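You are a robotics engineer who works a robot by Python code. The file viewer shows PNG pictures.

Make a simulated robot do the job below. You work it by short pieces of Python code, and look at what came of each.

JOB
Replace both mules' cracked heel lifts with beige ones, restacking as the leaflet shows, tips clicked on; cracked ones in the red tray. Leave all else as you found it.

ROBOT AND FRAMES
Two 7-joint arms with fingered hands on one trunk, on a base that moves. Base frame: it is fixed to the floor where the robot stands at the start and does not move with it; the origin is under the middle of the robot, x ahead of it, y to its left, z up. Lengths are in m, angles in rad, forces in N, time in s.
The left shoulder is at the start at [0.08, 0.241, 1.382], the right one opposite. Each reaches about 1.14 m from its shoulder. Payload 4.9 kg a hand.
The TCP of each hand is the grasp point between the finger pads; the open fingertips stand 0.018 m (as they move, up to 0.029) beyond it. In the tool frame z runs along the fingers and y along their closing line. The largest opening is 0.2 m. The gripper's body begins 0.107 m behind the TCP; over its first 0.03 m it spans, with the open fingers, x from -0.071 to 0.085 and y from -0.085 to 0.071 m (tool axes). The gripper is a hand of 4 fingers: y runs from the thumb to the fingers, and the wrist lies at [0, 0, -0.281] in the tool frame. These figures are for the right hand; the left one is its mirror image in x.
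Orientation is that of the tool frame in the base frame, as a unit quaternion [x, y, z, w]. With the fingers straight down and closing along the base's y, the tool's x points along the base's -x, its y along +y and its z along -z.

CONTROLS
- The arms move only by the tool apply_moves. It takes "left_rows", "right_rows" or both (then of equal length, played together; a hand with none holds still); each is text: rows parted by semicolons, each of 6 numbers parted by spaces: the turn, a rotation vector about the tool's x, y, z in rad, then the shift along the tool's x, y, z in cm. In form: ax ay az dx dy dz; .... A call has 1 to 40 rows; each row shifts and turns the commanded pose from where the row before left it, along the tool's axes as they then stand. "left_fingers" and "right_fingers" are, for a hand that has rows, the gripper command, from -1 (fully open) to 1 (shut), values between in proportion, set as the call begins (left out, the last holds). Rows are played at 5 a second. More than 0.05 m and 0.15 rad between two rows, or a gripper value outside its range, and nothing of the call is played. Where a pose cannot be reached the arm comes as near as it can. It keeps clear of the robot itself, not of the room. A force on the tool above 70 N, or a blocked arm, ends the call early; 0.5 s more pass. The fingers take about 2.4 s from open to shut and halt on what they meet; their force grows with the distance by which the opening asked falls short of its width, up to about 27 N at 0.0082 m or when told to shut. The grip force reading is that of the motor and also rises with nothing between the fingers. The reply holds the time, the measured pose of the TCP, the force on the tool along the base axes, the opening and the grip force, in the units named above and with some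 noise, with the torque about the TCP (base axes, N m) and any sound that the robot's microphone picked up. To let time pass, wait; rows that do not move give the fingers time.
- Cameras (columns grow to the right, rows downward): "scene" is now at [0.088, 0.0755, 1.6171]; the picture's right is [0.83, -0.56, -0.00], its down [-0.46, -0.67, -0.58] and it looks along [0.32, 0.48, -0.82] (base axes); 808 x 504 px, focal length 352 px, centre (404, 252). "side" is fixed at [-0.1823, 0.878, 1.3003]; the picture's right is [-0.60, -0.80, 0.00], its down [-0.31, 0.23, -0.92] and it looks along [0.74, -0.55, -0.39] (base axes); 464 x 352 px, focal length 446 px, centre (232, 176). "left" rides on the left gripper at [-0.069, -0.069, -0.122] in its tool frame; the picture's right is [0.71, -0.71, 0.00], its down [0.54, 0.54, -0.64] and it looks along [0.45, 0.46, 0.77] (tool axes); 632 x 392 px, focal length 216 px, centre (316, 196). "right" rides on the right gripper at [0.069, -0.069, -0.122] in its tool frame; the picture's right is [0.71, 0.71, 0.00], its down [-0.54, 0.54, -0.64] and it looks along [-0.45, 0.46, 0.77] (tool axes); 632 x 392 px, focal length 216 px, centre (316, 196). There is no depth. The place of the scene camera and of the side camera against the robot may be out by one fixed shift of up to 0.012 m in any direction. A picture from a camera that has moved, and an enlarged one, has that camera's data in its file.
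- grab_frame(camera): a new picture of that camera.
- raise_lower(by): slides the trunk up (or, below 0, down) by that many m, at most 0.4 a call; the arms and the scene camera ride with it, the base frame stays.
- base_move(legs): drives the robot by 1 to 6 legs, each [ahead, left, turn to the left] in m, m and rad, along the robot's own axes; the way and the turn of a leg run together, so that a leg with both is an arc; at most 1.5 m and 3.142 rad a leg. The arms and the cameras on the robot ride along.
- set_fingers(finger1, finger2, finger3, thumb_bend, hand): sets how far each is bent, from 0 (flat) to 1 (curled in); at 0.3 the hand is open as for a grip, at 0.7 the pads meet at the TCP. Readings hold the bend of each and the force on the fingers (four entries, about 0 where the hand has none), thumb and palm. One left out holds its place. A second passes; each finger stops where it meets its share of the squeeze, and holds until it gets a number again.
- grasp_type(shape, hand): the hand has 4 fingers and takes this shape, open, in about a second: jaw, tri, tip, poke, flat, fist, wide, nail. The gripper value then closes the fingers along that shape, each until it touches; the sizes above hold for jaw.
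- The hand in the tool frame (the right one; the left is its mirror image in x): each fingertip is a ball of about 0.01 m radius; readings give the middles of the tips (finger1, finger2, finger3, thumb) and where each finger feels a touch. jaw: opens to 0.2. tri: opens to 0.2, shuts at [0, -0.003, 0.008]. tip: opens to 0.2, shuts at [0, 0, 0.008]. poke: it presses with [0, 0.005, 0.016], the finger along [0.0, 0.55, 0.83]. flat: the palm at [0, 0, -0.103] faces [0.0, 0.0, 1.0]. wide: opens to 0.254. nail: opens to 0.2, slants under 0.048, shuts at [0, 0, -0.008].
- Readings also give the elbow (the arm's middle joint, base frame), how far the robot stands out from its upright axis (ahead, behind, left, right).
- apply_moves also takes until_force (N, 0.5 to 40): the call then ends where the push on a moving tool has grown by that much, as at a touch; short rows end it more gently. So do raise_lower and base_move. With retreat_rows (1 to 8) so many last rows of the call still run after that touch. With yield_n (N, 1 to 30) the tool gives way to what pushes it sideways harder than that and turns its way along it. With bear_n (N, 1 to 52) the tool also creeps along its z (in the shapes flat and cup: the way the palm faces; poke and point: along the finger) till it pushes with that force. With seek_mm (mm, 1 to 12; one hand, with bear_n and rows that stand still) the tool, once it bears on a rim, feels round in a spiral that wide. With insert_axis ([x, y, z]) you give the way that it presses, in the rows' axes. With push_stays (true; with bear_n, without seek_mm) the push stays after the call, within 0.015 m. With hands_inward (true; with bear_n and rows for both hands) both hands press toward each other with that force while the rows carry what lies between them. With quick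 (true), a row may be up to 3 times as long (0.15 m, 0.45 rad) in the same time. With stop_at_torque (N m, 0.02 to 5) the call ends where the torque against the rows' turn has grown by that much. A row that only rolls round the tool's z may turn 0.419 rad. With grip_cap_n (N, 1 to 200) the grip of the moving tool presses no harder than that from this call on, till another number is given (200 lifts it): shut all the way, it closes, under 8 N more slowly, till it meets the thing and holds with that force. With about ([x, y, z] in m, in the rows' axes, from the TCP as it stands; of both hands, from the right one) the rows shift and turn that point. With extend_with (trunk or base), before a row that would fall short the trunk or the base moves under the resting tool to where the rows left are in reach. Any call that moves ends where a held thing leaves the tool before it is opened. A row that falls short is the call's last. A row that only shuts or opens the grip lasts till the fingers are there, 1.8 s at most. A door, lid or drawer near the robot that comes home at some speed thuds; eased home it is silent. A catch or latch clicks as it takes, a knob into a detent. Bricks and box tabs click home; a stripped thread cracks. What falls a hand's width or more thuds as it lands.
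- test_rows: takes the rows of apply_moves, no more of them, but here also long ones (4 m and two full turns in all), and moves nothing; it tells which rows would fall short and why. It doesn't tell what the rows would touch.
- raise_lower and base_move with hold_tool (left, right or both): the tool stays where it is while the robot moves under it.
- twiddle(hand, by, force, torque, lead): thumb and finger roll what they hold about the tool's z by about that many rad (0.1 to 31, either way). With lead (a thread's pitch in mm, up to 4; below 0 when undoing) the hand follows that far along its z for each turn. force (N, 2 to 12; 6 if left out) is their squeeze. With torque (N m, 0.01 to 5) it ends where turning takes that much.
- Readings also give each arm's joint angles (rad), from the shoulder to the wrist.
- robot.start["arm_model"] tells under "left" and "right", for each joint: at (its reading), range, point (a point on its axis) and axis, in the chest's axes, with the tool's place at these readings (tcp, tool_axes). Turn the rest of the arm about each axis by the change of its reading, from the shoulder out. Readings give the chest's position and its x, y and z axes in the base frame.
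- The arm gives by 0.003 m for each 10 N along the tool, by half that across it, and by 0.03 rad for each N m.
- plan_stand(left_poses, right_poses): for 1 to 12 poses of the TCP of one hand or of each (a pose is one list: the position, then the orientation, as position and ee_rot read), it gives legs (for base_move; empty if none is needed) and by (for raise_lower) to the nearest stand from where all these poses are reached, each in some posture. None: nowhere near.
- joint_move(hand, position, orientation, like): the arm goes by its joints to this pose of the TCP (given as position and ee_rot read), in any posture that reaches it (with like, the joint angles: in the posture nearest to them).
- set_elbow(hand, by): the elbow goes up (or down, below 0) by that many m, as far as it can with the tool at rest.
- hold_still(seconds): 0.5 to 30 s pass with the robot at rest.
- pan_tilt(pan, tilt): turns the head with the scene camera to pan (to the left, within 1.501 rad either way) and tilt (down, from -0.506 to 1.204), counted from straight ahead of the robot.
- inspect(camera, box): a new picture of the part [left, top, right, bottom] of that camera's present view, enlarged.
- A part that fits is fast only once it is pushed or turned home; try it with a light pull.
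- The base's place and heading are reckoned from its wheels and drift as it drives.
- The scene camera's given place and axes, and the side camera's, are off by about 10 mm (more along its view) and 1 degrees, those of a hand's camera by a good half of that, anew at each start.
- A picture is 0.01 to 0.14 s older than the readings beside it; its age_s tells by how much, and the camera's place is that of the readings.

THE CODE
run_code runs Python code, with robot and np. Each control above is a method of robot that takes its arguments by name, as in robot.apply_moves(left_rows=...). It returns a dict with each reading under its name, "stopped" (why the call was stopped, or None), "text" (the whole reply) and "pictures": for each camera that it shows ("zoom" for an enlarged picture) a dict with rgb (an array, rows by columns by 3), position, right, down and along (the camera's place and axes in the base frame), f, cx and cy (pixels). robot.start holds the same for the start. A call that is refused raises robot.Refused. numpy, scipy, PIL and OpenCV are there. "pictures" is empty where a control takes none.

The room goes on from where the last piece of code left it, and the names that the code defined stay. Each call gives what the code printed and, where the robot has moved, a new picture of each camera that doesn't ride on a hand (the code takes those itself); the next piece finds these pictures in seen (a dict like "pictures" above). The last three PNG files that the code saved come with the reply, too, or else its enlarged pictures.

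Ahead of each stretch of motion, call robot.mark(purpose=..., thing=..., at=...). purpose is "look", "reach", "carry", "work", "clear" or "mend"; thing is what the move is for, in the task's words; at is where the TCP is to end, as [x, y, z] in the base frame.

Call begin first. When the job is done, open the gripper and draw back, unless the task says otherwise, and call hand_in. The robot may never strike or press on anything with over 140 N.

Request:
begin()

```text
The code runs in /workdir/runs/start0.
clock: 0.0
left_position: [0.4573, 0.7095, 1.1353]
left_ee_rot: [0.0, 1.0, -0.001, -0.001]
left_wrist_force: [-1.0, 0.6, 0.0]
left_ft_torque: [0.02, -0.02, 0.03]
left_grip_width: 0.2001
left_grasp_force: 0.1
left_shape: jaw
left_bend: [0.3, 0.3, 0.3, 0.3]
left_finger forces: [0.1, 0.0, 0.0, 0.1, 0.1, 0.1]
left_fingertips: [[-0.1102, 0.0, 0.0084], [0.0002, 0.1098, 0.0078], [0.1098, -0.0005, 0.0087], [0.0006, -0.1099, 0.0079]]
left_joint angles: [0.124, 1.243, 1.176, 1.808, -1.312, -2.014, -0.237]
left_elbow: [0.5003, 0.3315, 1.2525]
right_position: [0.5878, 0.0202, 1.2255]
right_ee_rot: [0.0, 1.0, -0.001, 0.0]
right_wrist_force: [-0.1, -0.3, -0.5]
right_ft_torque: [0.06, 0.02, -0.01]
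right_grip_width: 0.2001
right_grasp_force: 0.1
right_shape: jaw
right_bend: [0.3, 0.3, 0.3, 0.3]
right_finger forces: [0.1, 0.1, 0.0, 0.0, 0.1, 0.1]
right_fingertips: [[0.109, -0.0001, 0.0073], [0.0003, 0.1085, 0.0075], [-0.1096, -0.0001, 0.0081], [-0.0003, -0.1094, 0.0085]]
right_joint angles: [0.333, 1.424, -1.152, 1.871, 1.543, -2.012, -0.073]
right_elbow: [0.5127, -0.3505, 1.3343]
trunk travel left (down, up): [-0.4, 0.44]
robot x, y, heading: [0.0018, 0.0031, 0.003]
stands out: [0.708, 0.3, 0.831, 0.427]
chest position: [0.0065, 0.002, 1.3821]
chest axes: [[1.0, 0.0, -0.005], [0.0, 1.0, -0.0015], [0.005, 0.0015, 1.0]]
head pan, tilt: [0.97, 0.949]
at 0 s; pictures: scene, side
```

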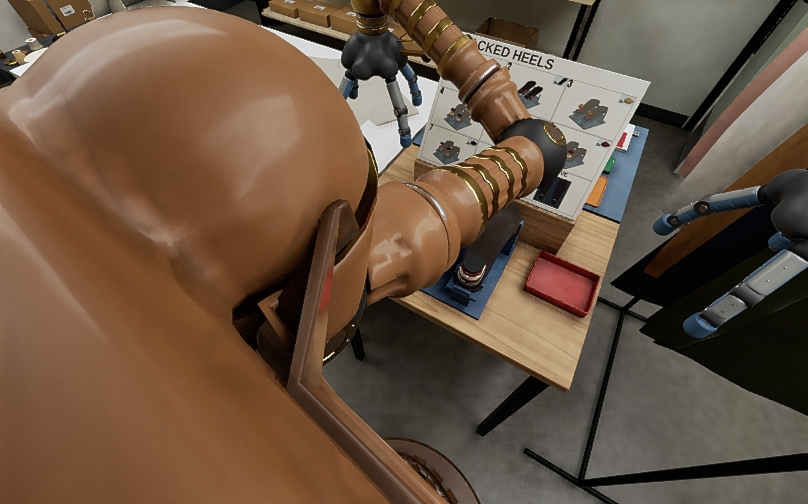

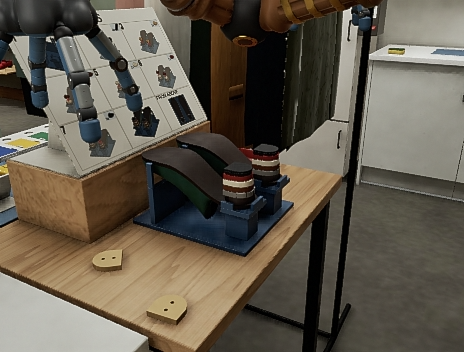

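```python
from PIL import Image
import json
def save(p,name,scale=1):
    im=Image.fromarray(p['rgb'])
    if scale!=1: im=im.resize((int(im.width*scale),int(im.height*scale)),Image.LANCZOS)
    im.save(name)
print(robot.start.keys())
for k,p in robot.start['pictures'].items():
    print(k,{a:b for a,b in p.items() if a!='rgb'})
print(robot.start['arm_model'])
r=robot.grab_frame(camera='left'); save(r['pictures']['left'],'l.png',1.5)
print({a:b for a,b in r['pictures']['left'].items() if a!='rgb'})
r=robot.grab_frame(camera='right'); save(r['pictures']['right'],'r.png',1.5)
r=robot.inspect(camera='side',box=[190,120,320,250]); print(r['text']); save(r['pictures']['zoom'],'z.png')
print({a:b for a,b in r['pictures']['zoom'].items() if a!='rgb'})
```

```text
dict_keys(['stopped', 'text', 'clock', 'left_position', 'left_ee_rot', 'left_wrist_force', 'left_ft_torque', 'left_grip_width', 'left_grasp_force', 'left_shape', 'left_bend', 'left_finger forces', 'left_fingertips', 'left_joint angles', 'left_elbow', 'right_position', 'right_ee_rot', 'right_wrist_force', 'right_ft_torque', 'right_grip_width', 'right_grasp_force', 'right_shape', 'right_bend', 'right_finger forces', 'right_fingertips', 'right_joint angles', 'right_elbow', 'trunk travel left (down, up)', 'robot x, y, heading', 'stands out', 'chest position', 'chest axes', 'head pan, tilt', 'pictures', 'arm_model'])
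scene {'position': array([0.088 , 0.0755, 1.6171]), 'right': array([ 0.8254, -0.5645, -0.0033]), 'down': array([-0.4619, -0.672 , -0.5789]), 'along': array([ 0.3246,  0.4794, -0.8154]), 'f': 351.9, 'cx': 404.0, 'cy': 252.0, 'age_s': 0.022}
right {'position': array([ 0.52  , -0.0473,  1.3473]), 'right': array([-7.078e-01,  7.064e-01, -3.000e-04]), 'down': array([0.5415, 0.5428, 0.6419]), 'along': array([ 0.4536,  0.4542, -0.7668]), 'f': 216.2, 'cx': 316.0, 'cy': 196.0, 'age_s': 0.033}
left {'position': array([0.5272, 0.6411, 1.2586]), 'right': array([-7.078e-01, -7.064e-01,  3.000e-04]), 'down': array([-0.5416,  0.543 ,  0.6418]), 'along': array([-0.4535,  0.4542, -0.7669]), 'f': 216.2, 'cx': 316.0, 'cy': 196.0, 'age_s': 0.031}
side {'position': array([-0.1823,  0.878 ,  1.3003]), 'right': array([-0.6017, -0.7987,  0.    ]), 'down': array([-0.3089,  0.2327, -0.9222]), 'along': array([ 0.7366, -0.5549, -0.3867]), 'f': 445.6, 'cx': 232.0, 'cy': 176.0, 'age_s': 0.033}
{'left': {'at': [0.12462, 1.24302, 1.17688, 1.80851, -1.31231, -2.01463, -0.23684], 'range': [[-1.8675, 1.8675], [-1.15192, 2.16421], [-2.56563, 2.56563], [0.03491, 2.56563], [-2.86234, 2.86234], [-2.00713, 2.00713], [-3.00197, 3.00197]], 'point': [[0.0726, 0.2387, 0.1112], [0.0731, 0.2389, 0.0009], [0.1994, 0.2547, -0.0417], [0.4942, 0.3303, -0.1258], [0.5036, 0.46, -0.0783], [0.443, 0.7061, 0.0422], [0.4436, 0.7063, -0.0278]], 'axis': [[-0.005, -0.0015, 1.0], [0.1243, -0.9922, -0.0009], [-0.941, -0.1182, 0.317], [0.3383, -0.3451, 0.8755], [0.2158, -0.8771, -0.4292], [0.972, 0.2348, 0.009], [-0.0088, -0.0019, 1.0]], 'slides': [False, False, False, False, False, False, False], 'tcp': [0.4455, 0.7067, -0.2385], 'tool_axes': [[-1.0, -0.0001, -0.0088], [-0.0001, 1.0, 0.0019], [0.0088, 0.0019, -1.0]]}, 'right': {'at':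 [0.33318, 1.42332, -1.15122, 1.87029, 1.54252, -2.01289, -0.07261], 'range': [[-1.8675, 1.8675], [-1.15192, 2.16421], [-2.56563, 2.56563], [0.03491, 2.56563], [-2.86234, 2.86234], [-2.00713, 2.00713], [-3.00197, 3.00197]], 'point': [[0.0726, -0.2432, 0.1105], [0.0731, -0.243, 0.0002], [0.1986, -0.2864, -0.019], [0.5061, -0.3527, -0.0469], [0.5555, -0.2362, 0.0092], [0.5728, 0.0166, 0.1299], [0.5734, 0.0168, 0.0599]], 'axis': [[0.005, 0.0015, -1.0], [-0.3271, -0.945, -0.003], [0.9355, -0.3233, -0.1427], [-0.0109, -0.4302, 0.9027], [0.0615, 0.9007, 0.43], [0.9973, -0.0724, 0.009], [0.0091, 0.0018, -1.0]], 'slides': [False, False, False, False, False, False, False], 'tcp': [0.5754, 0.0171, -0.1508], 'tool_axes': [[-1.0, -0.0001, -0.0091], [-0.0001, 1.0, 0.0018], [0.0091, 0.0018, -1.0]]}}
{'position': array([0.5272, 0.6411, 1.2586]), 'right': array([-7.078e-01, -7.064e-01,  3.000e-04]), 'down': array([-0.5416,  0.543 ,  0.6418]), 'along': array([-0.4535,  0.4542, -0.7669]), 'f': 216.2, 'cx': 316.0, 'cy': 196.0, 'age_s': 0.031}
2.71 times; it has an f, cx and cy of its own
{'position': array([-0.1823,  0.878 ,  1.3003]), 'right': array([-0.6017, -0.7987,  0.    ]), 'down': array([-0.3089,  0.2327, -0.9222]), 'along': array([ 0.7366, -0.5549, -0.3867]), 'f': 1206.5, 'cx': 169.7, 'cy': 151.6, 'age_s': 0.033}
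at 0 s; pictures: l.png, r.png, z.png
```

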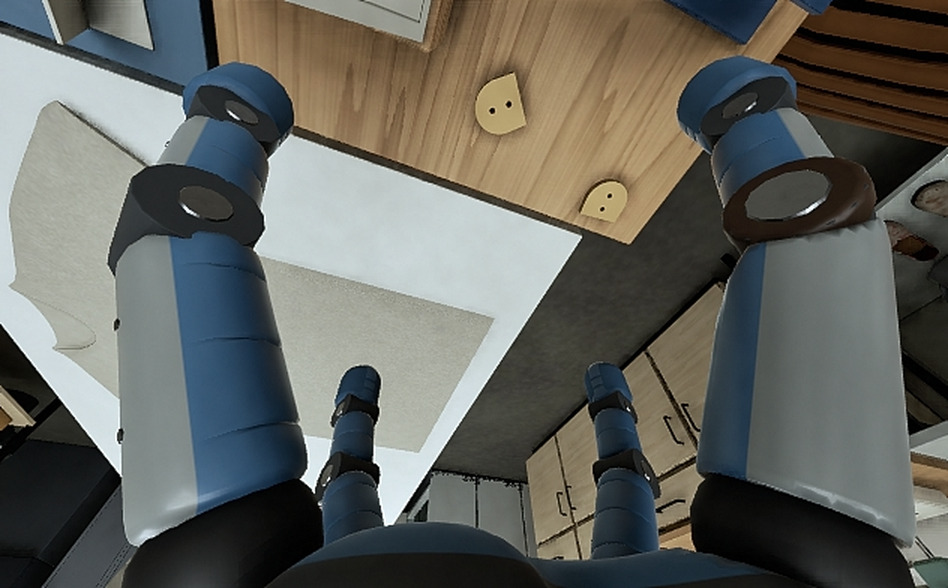

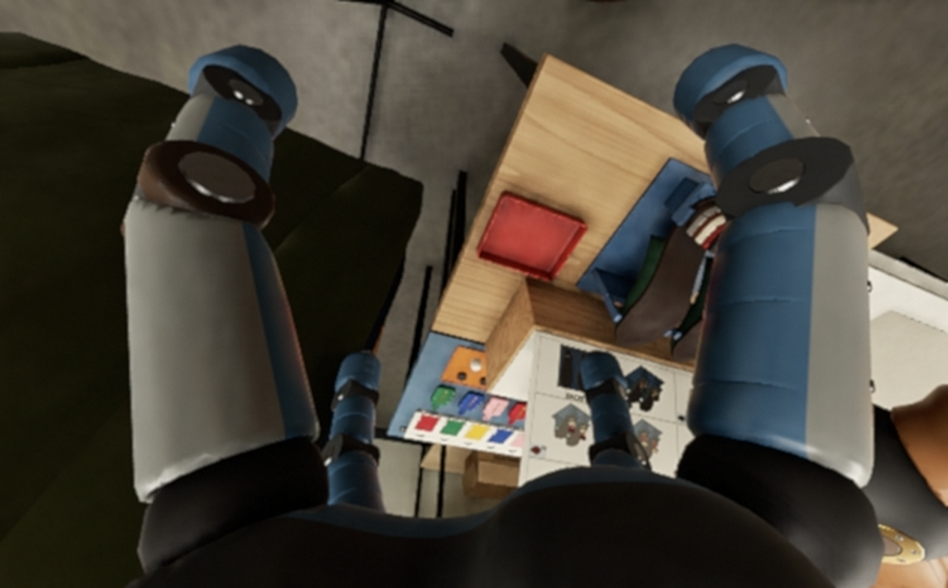

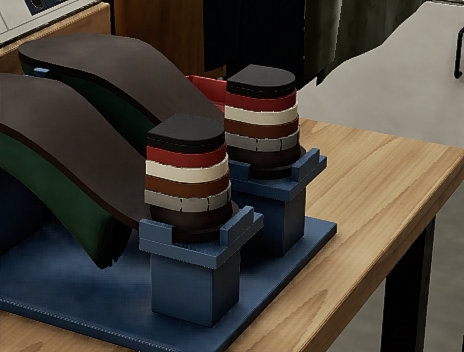

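```python
r=robot.inspect(camera='side',box=[30,0,220,180]); save(r['pictures']['zoom'],'a.png',2)
r=robot.inspect(camera='scene',box=[410,20,660,230]); save(r['pictures']['zoom'],'b.png',1.6)
r=robot.inspect(camera='side',box=[212,140,290,215]); save(r['pictures']['zoom'],'c.png',2)
```

```text
at 0 s; pictures: a.png, b.png, c.png
```

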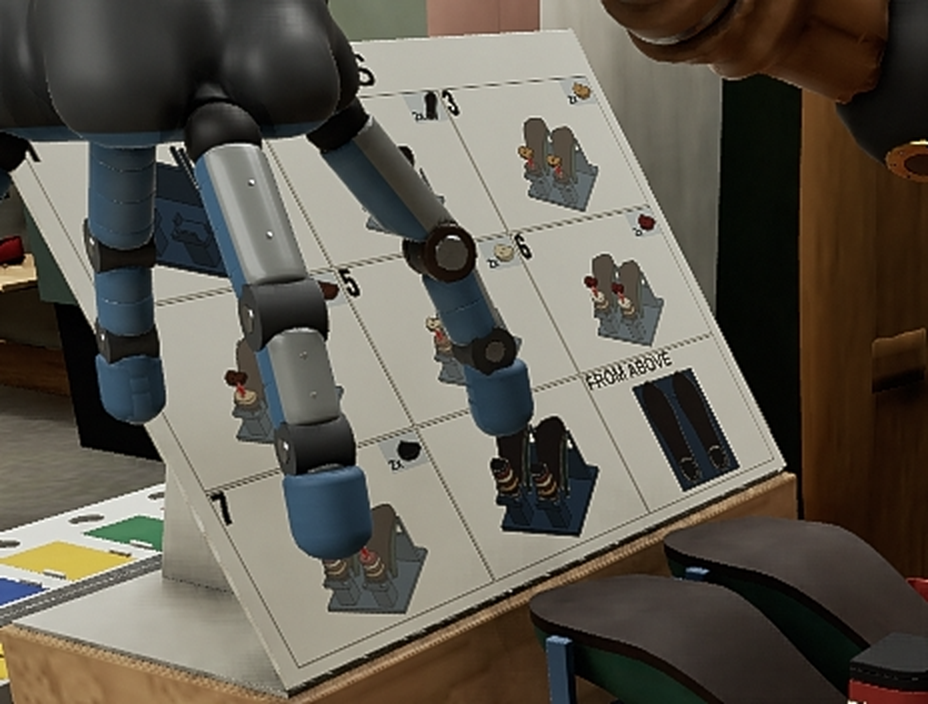

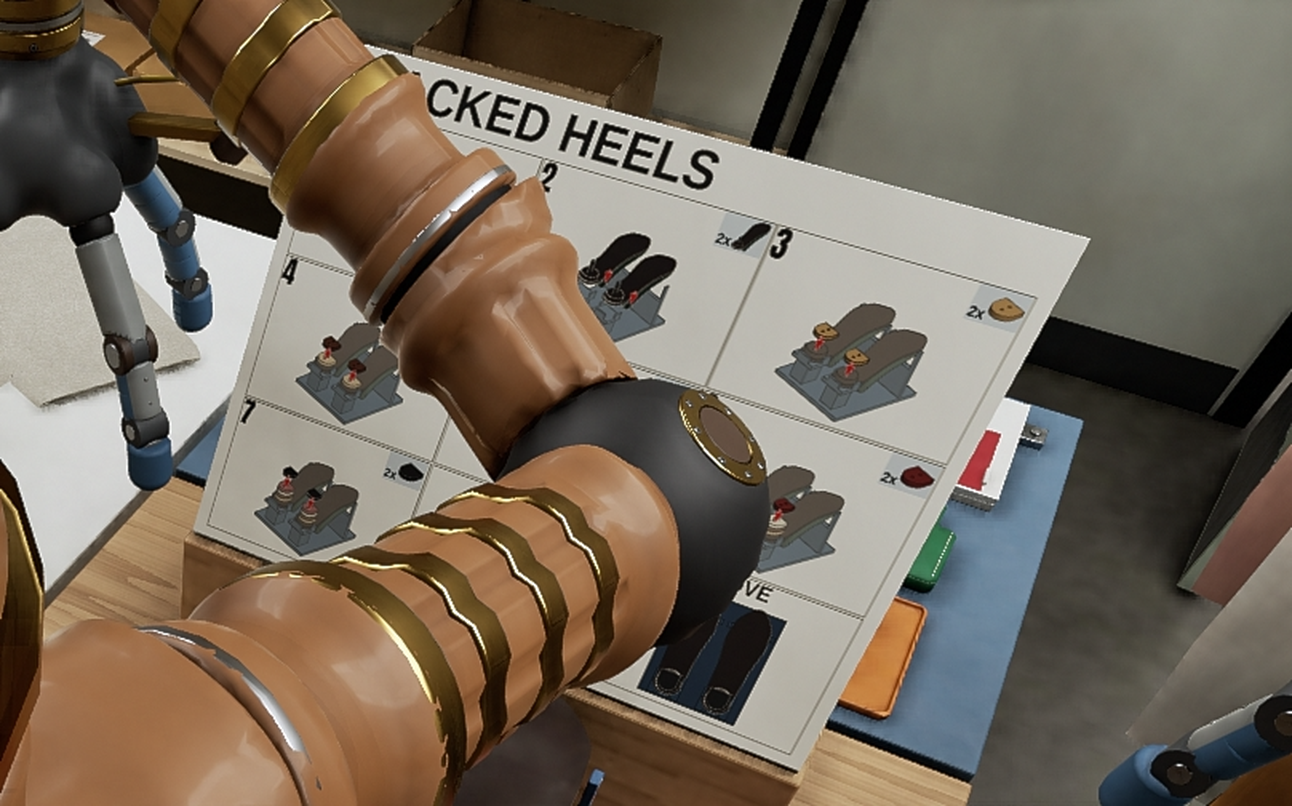

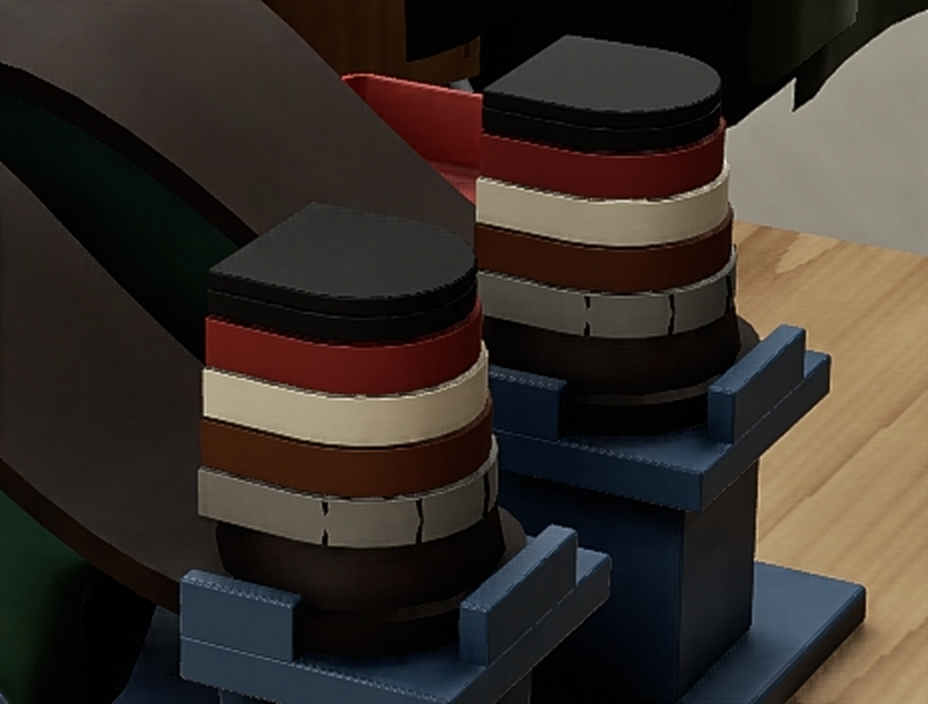

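```python
def zoom(cam,box,name=None,scale=1):
    r=robot.inspect(camera=cam,box=[int(b) for b in box]); p=r['pictures']['zoom']
    if name: save(p,name,scale)
    return p
def montage(ps,name,cols=2,w=None):
    ims=[Image.fromarray(p['rgb']) if isinstance(p,dict) else p for p in ps]
    if w: ims=[im.resize((w,int(im.height*w/im.width)),Image.LANCZOS) for im in ims]
    W=max(i.width for i in ims);H=max(i.height for i in ims)
    rows=(len(ims)+cols-1)//cols
    M=Image.new('RGB',(W*cols,H*rows))
    for k,im in enumerate(ims): M.paste(im,((k%cols)*W,(k//cols)*H))
    M.save(name)
ps=[zoom('scene',b) for b in ([555,75,645,135],[425,85,515,145],[415,120,505,180],[540,135,630,215])]
montage(ps,'a.png')
ps=[zoom('side',b) for b in ([110,10,190,70],[120,45,200,105],[85,40,165,100],[115,85,195,145])]
montage(ps,'b.png',w=700)
ps=[zoom('scene',b) for b in ([410,205,540,325],[430,245,520,315])]
montage(ps,'c.png')
```

```text
at 0 s; pictures: a.png, b.png, c.png
```

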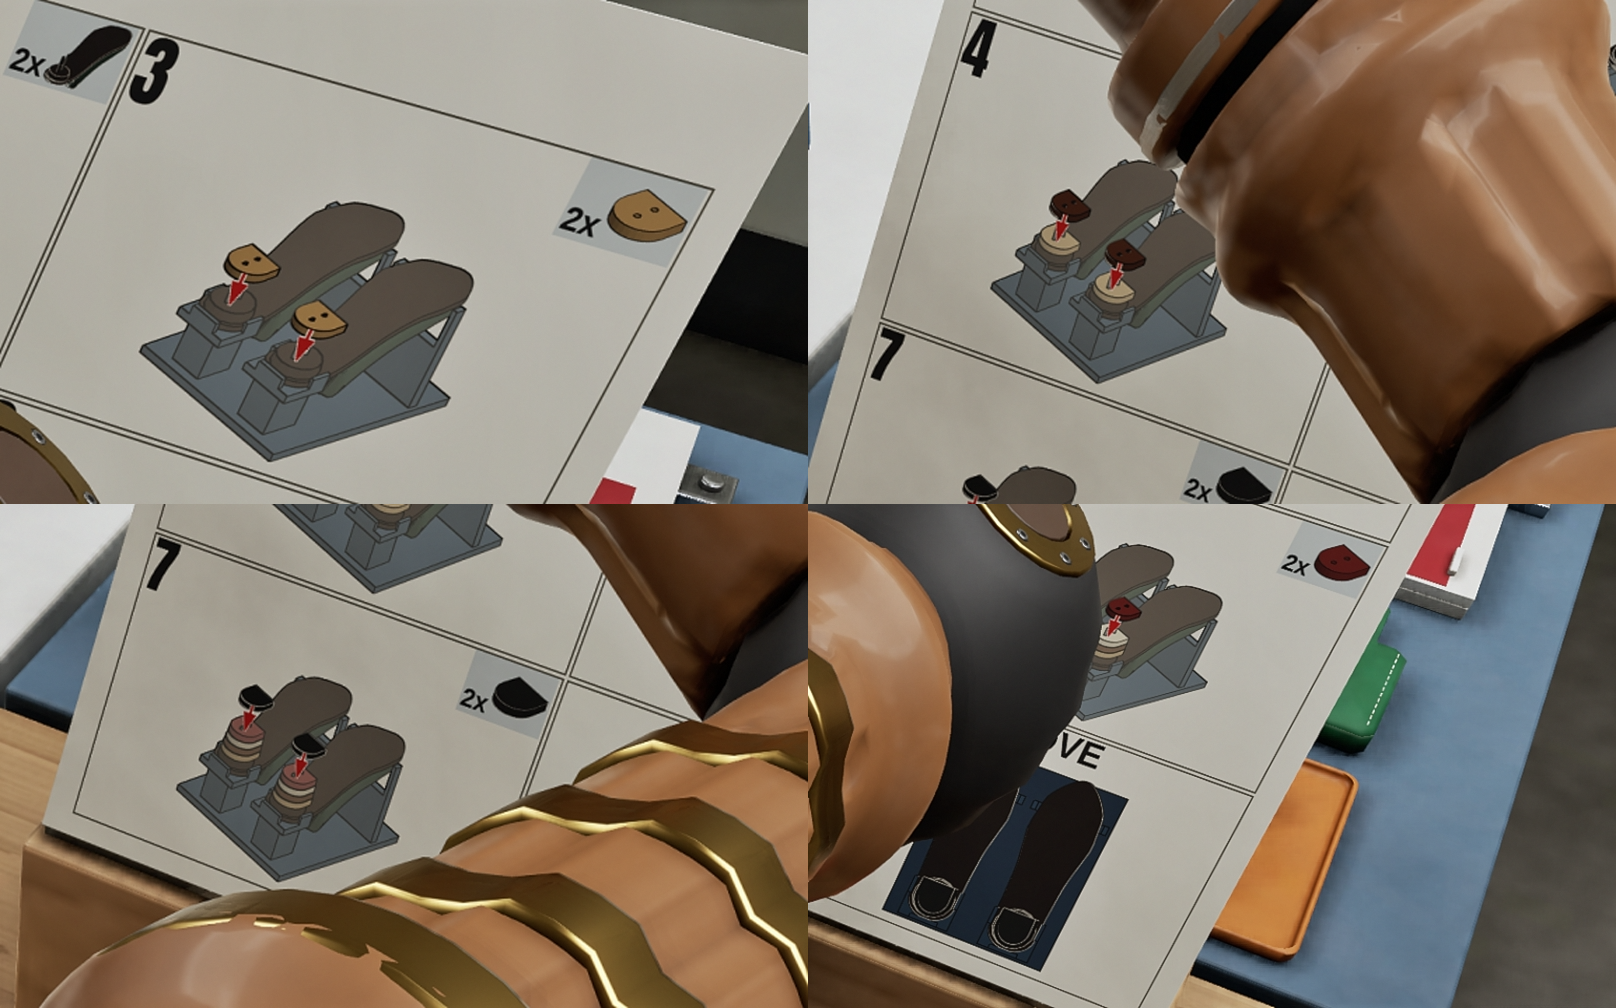

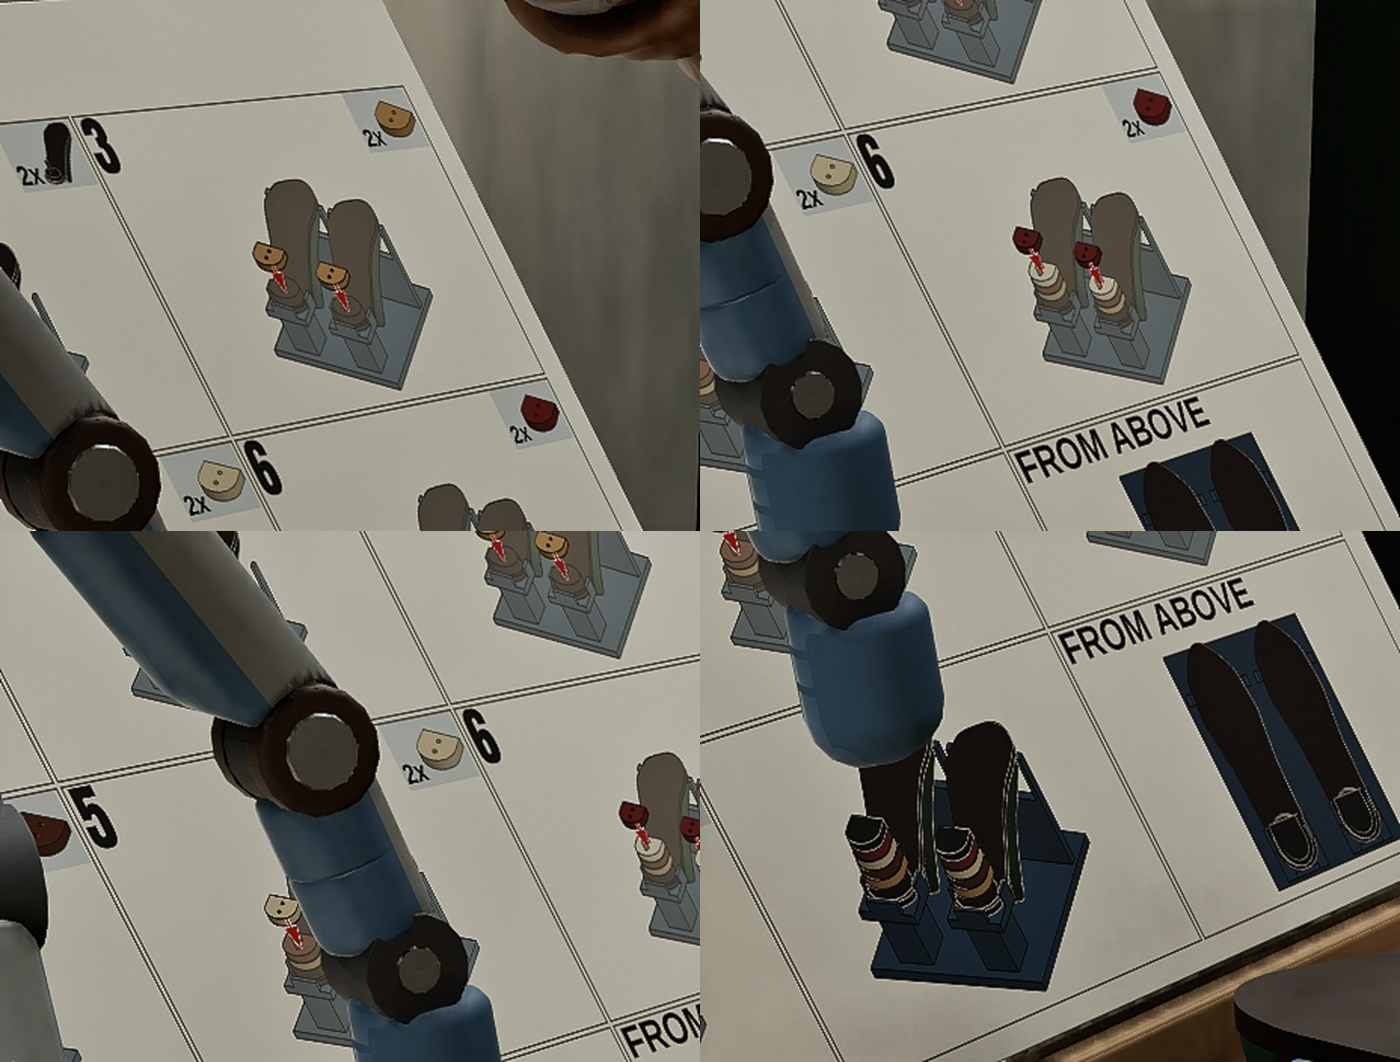

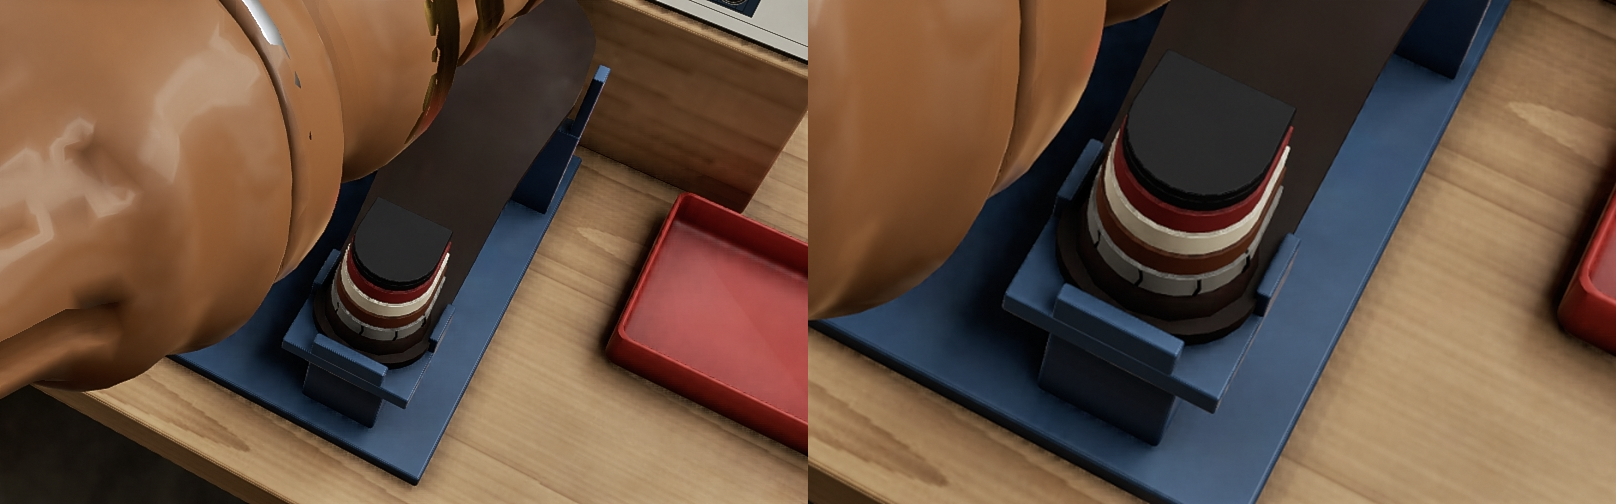

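```python
import cv2
from PIL import ImageDraw
def ray(p,u,v):
    d=p['along']+p['right']*(u-p['cx'])/p['f']+p['down']*(v-p['cy'])/p['f']
    return np.array(p['position']),d/np.linalg.norm(d)
def proj(p,X):
    d=np.array(X)-p['position']
    M=np.array([p['right'],p['down'],p['along']]).T
    q=np.linalg.solve(M,d.T).T
    return np.stack([p['cx']+p['f']*q[...,0]/q[...,2],p['cy']+p['f']*q[...,1]/q[...,2]],-1)
def onz(p,u,v,z):
    o,d=ray(p,u,v); return o+d*(z-o[2])/d[2]
def tri(*obs):
    A=np.zeros((3,3));b=np.zeros(3);rs=[]
    for p,u,v in obs:
        o,d=ray(p,u,v);P=np.eye(3)-np.outer(d,d);A+=P;b+=P@o;rs.append((o,P))
    X=np.linalg.solve(A,b)
    return X,[round(float(np.linalg.norm(P@(X-o))),4) for o,P in rs]
def gridim(p,scale=1,step=50):
    im=Image.fromarray(p['rgb'])
    im=im.resize((int(im.width*scale),int(im.height*scale)),Image.LANCZOS)
    d=ImageDraw.Draw(im)
    for x in range(0,p['rgb'].shape[1],step):
        d.line([(x*scale,0),(x*scale,8)],fill=(255,255,0)); d.text((x*scale+2,8),str(x),fill=(255,255,0))
    for y in range(0,p['rgb'].shape[0],step):
        d.line([(0,y*scale),(8,y*scale)],fill=(255,255,0)); d.text((10,y*scale-4),str(y),fill=(255,255,0))
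    return im
np.set_printoptions(precision=4,suppress=True)
Z={}
Z['sA']=zoom('side',[70,230,147,288]); Z['sB']=zoom('side',[128,280,205,338])
Z['lA']=zoom('left',[282,36,387,101]); Z['lB']=zoom('left',[350,102,455,167])
montage([gridim(Z['sA'],2),gridim(Z['sB'],2)],'a.png')
montage([gridim(Z['lA'],1.5),gridim(Z['lB'],1.5)],'b.png')
Z['rH']=zoom('right',[400,95,540,182]); save(Z['rH'],'c.png',2)
```

```text
at 0 s; pictures: a.png, b.png, c.png
```

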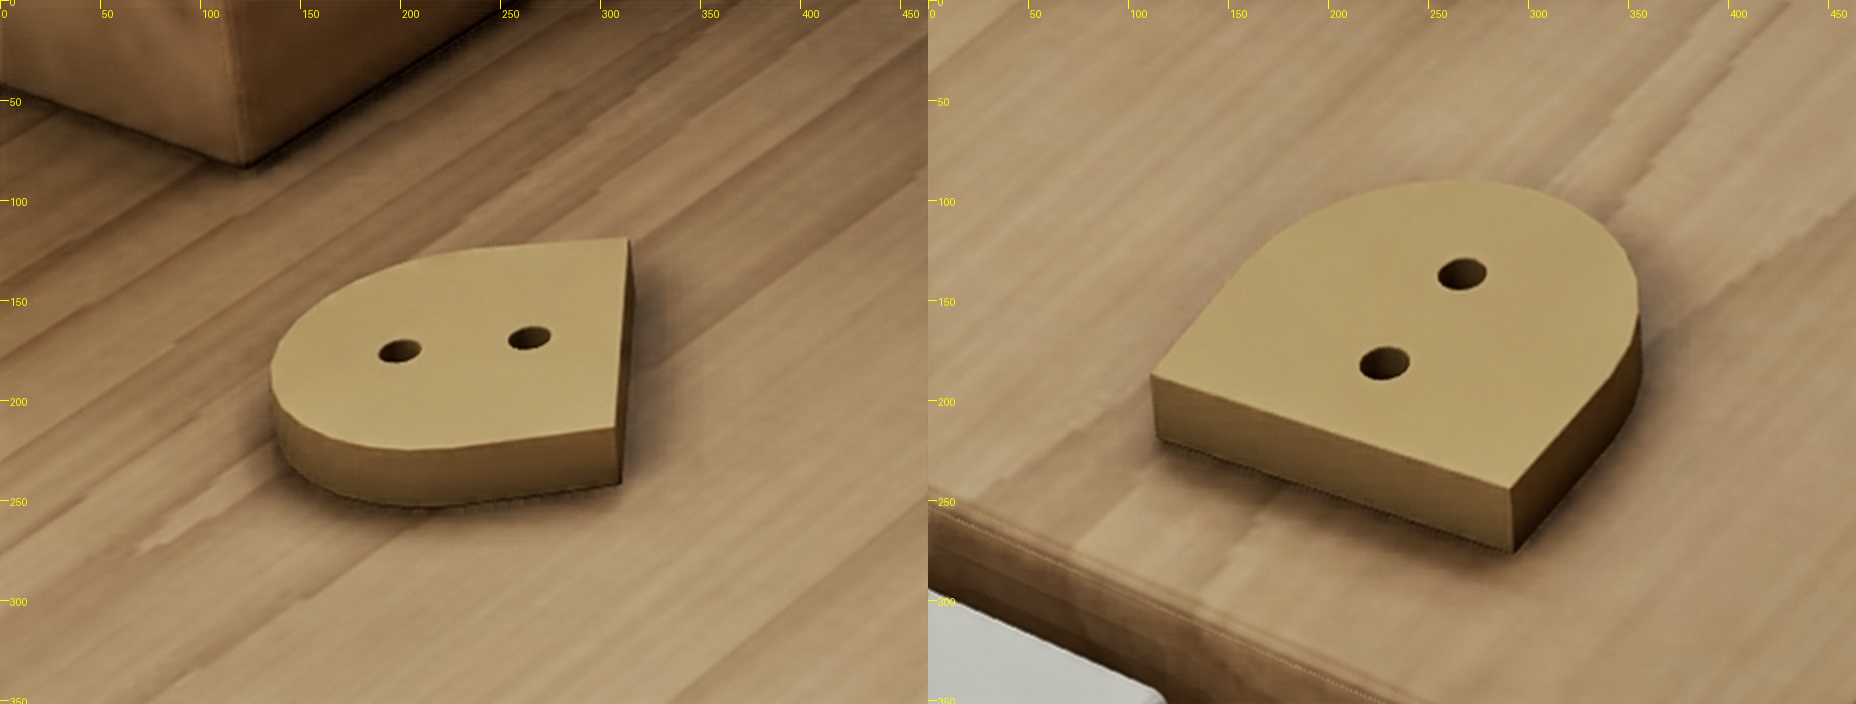

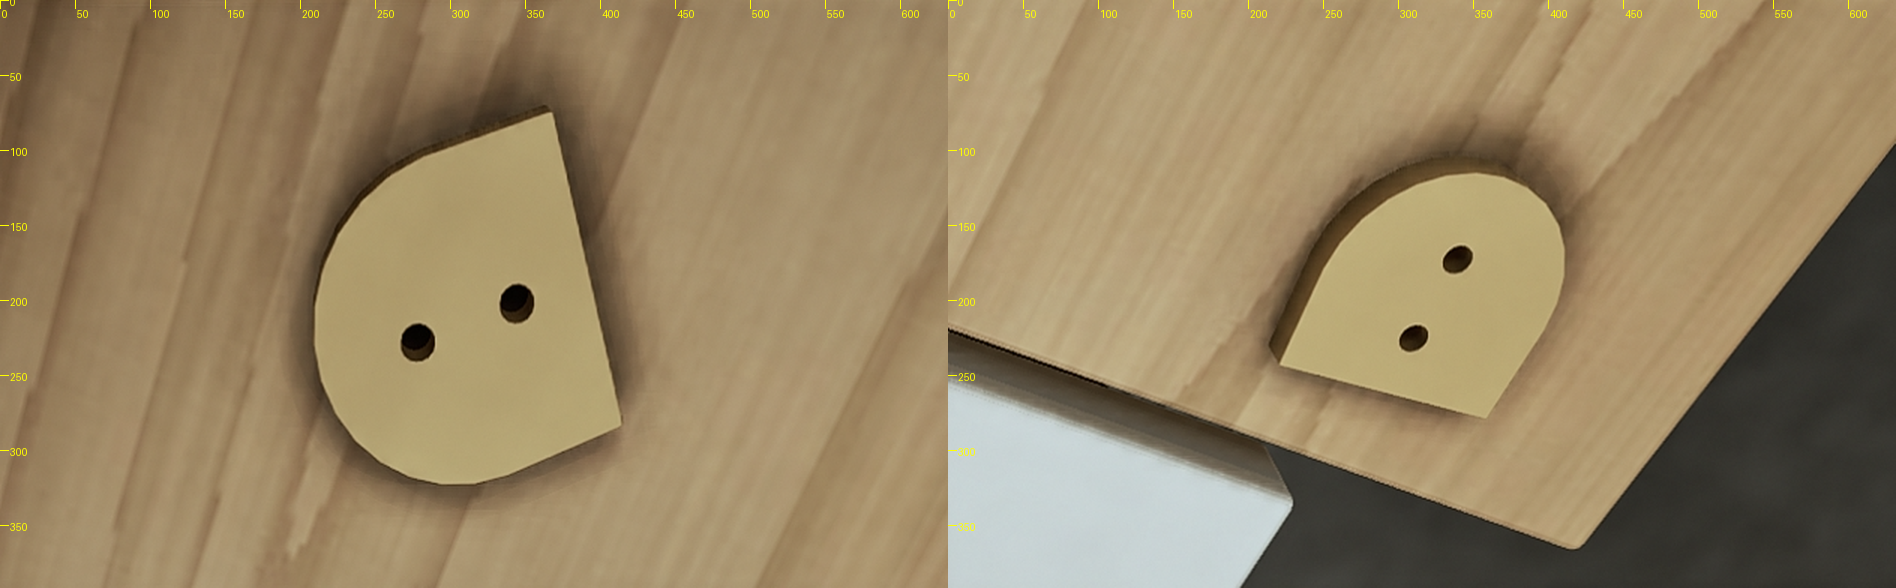

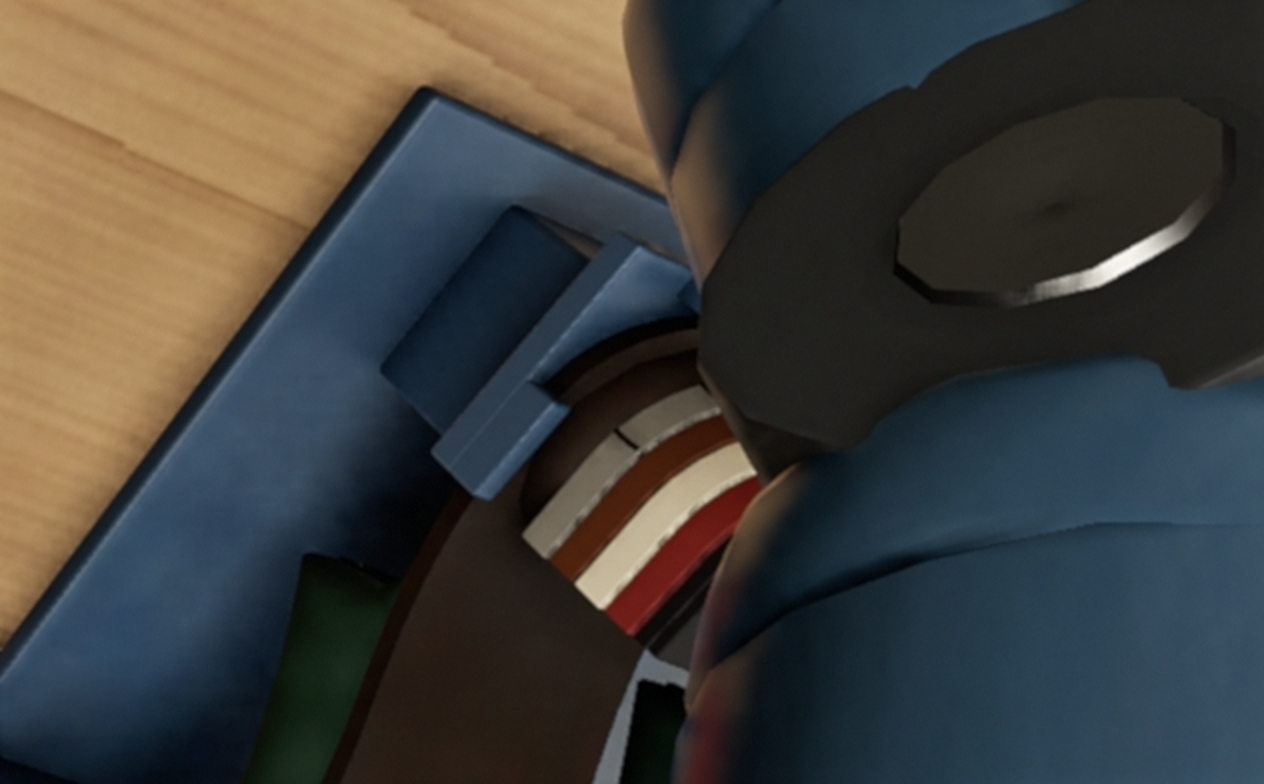

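```python
fA={'h_round':((199.8,175.3),(417.7/1.5,342.5/1.5)),'h_flat':((264.8,168.8),(517/1.5,303.5/1.5)),'c1':((314,118.8),(552.5/1.5,112/1.5)),'c2':((307.3,213.5),(622/1.5,425/1.5))}
fB={'h_round':(((1462.3-928)/2,137),((1457.5-948)/1.5,259/1.5)),'h_flat':(((1384.7-928)/2,181.6),((1413.5-948)/1.5,338/1.5)),'c1':(((1150-928)/2,186.7),((1280-948)/1.5,364/1.5)),'c2':(((1510-928)/2,244.5),((1486-948)/1.5,418/1.5))}
PA={};PB={}
for k,(a,b) in fA.items(): PA[k],e=tri((Z['sA'],*a),(Z['lA'],*b)); print('A',k,PA[k],e)
for k,(a,b) in fB.items(): PB[k],e=tri((Z['sB'],*a),(Z['lB'],*b)); print('B',k,PB[k],e)
for P in (PA,PB):
    print(np.linalg.norm(P['h_round']-P['h_flat']),np.linalg.norm(P['c1']-P['c2']),np.linalg.norm((P['c1']+P['c2'])/2-P['h_flat']))
Z['sH']=zoom('side',[212,140,290,199]); Z['sH2']=zoom('side',[205,155,300,227]); Z['cH']=zoom('scene',[410,240,545,324])
gridim(Z['sH'],3,25).save('a.png'); gridim(Z['cH'],2,25).save('b.png')
Z['sJ']=zoom('side',[120,120,320,272]); gridim(Z['sJ'],3,25).save('c.png')
```

```text
A h_round [0.4624 0.6718 0.8798] [0.0056, 0.0056]
A h_flat [0.4546 0.6559 0.8795] [0.0056, 0.0056]
A c1 [0.4709 0.6339 0.8792] [0.0058, 0.0058]
A c2 [0.4273 0.6553 0.879 ] [0.0056, 0.0056]
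B h_round [0.2931 0.6344 0.878 ] [0.0048, 0.0048]
B h_flat [0.2844 0.6499 0.8782] [0.0048, 0.0048]
B c1 [0.2995 0.6728 0.8785] [0.0047, 0.0047]
B c2 [0.2569 0.6488 0.8778] [0.0046, 0.0046]
0.01770283636899271 0.048586731143685 0.012596365545246098
0.017726003549616263 0.04895143639057124 0.012578919680490035
at 0 s; pictures: a.png, b.png, c.png
```

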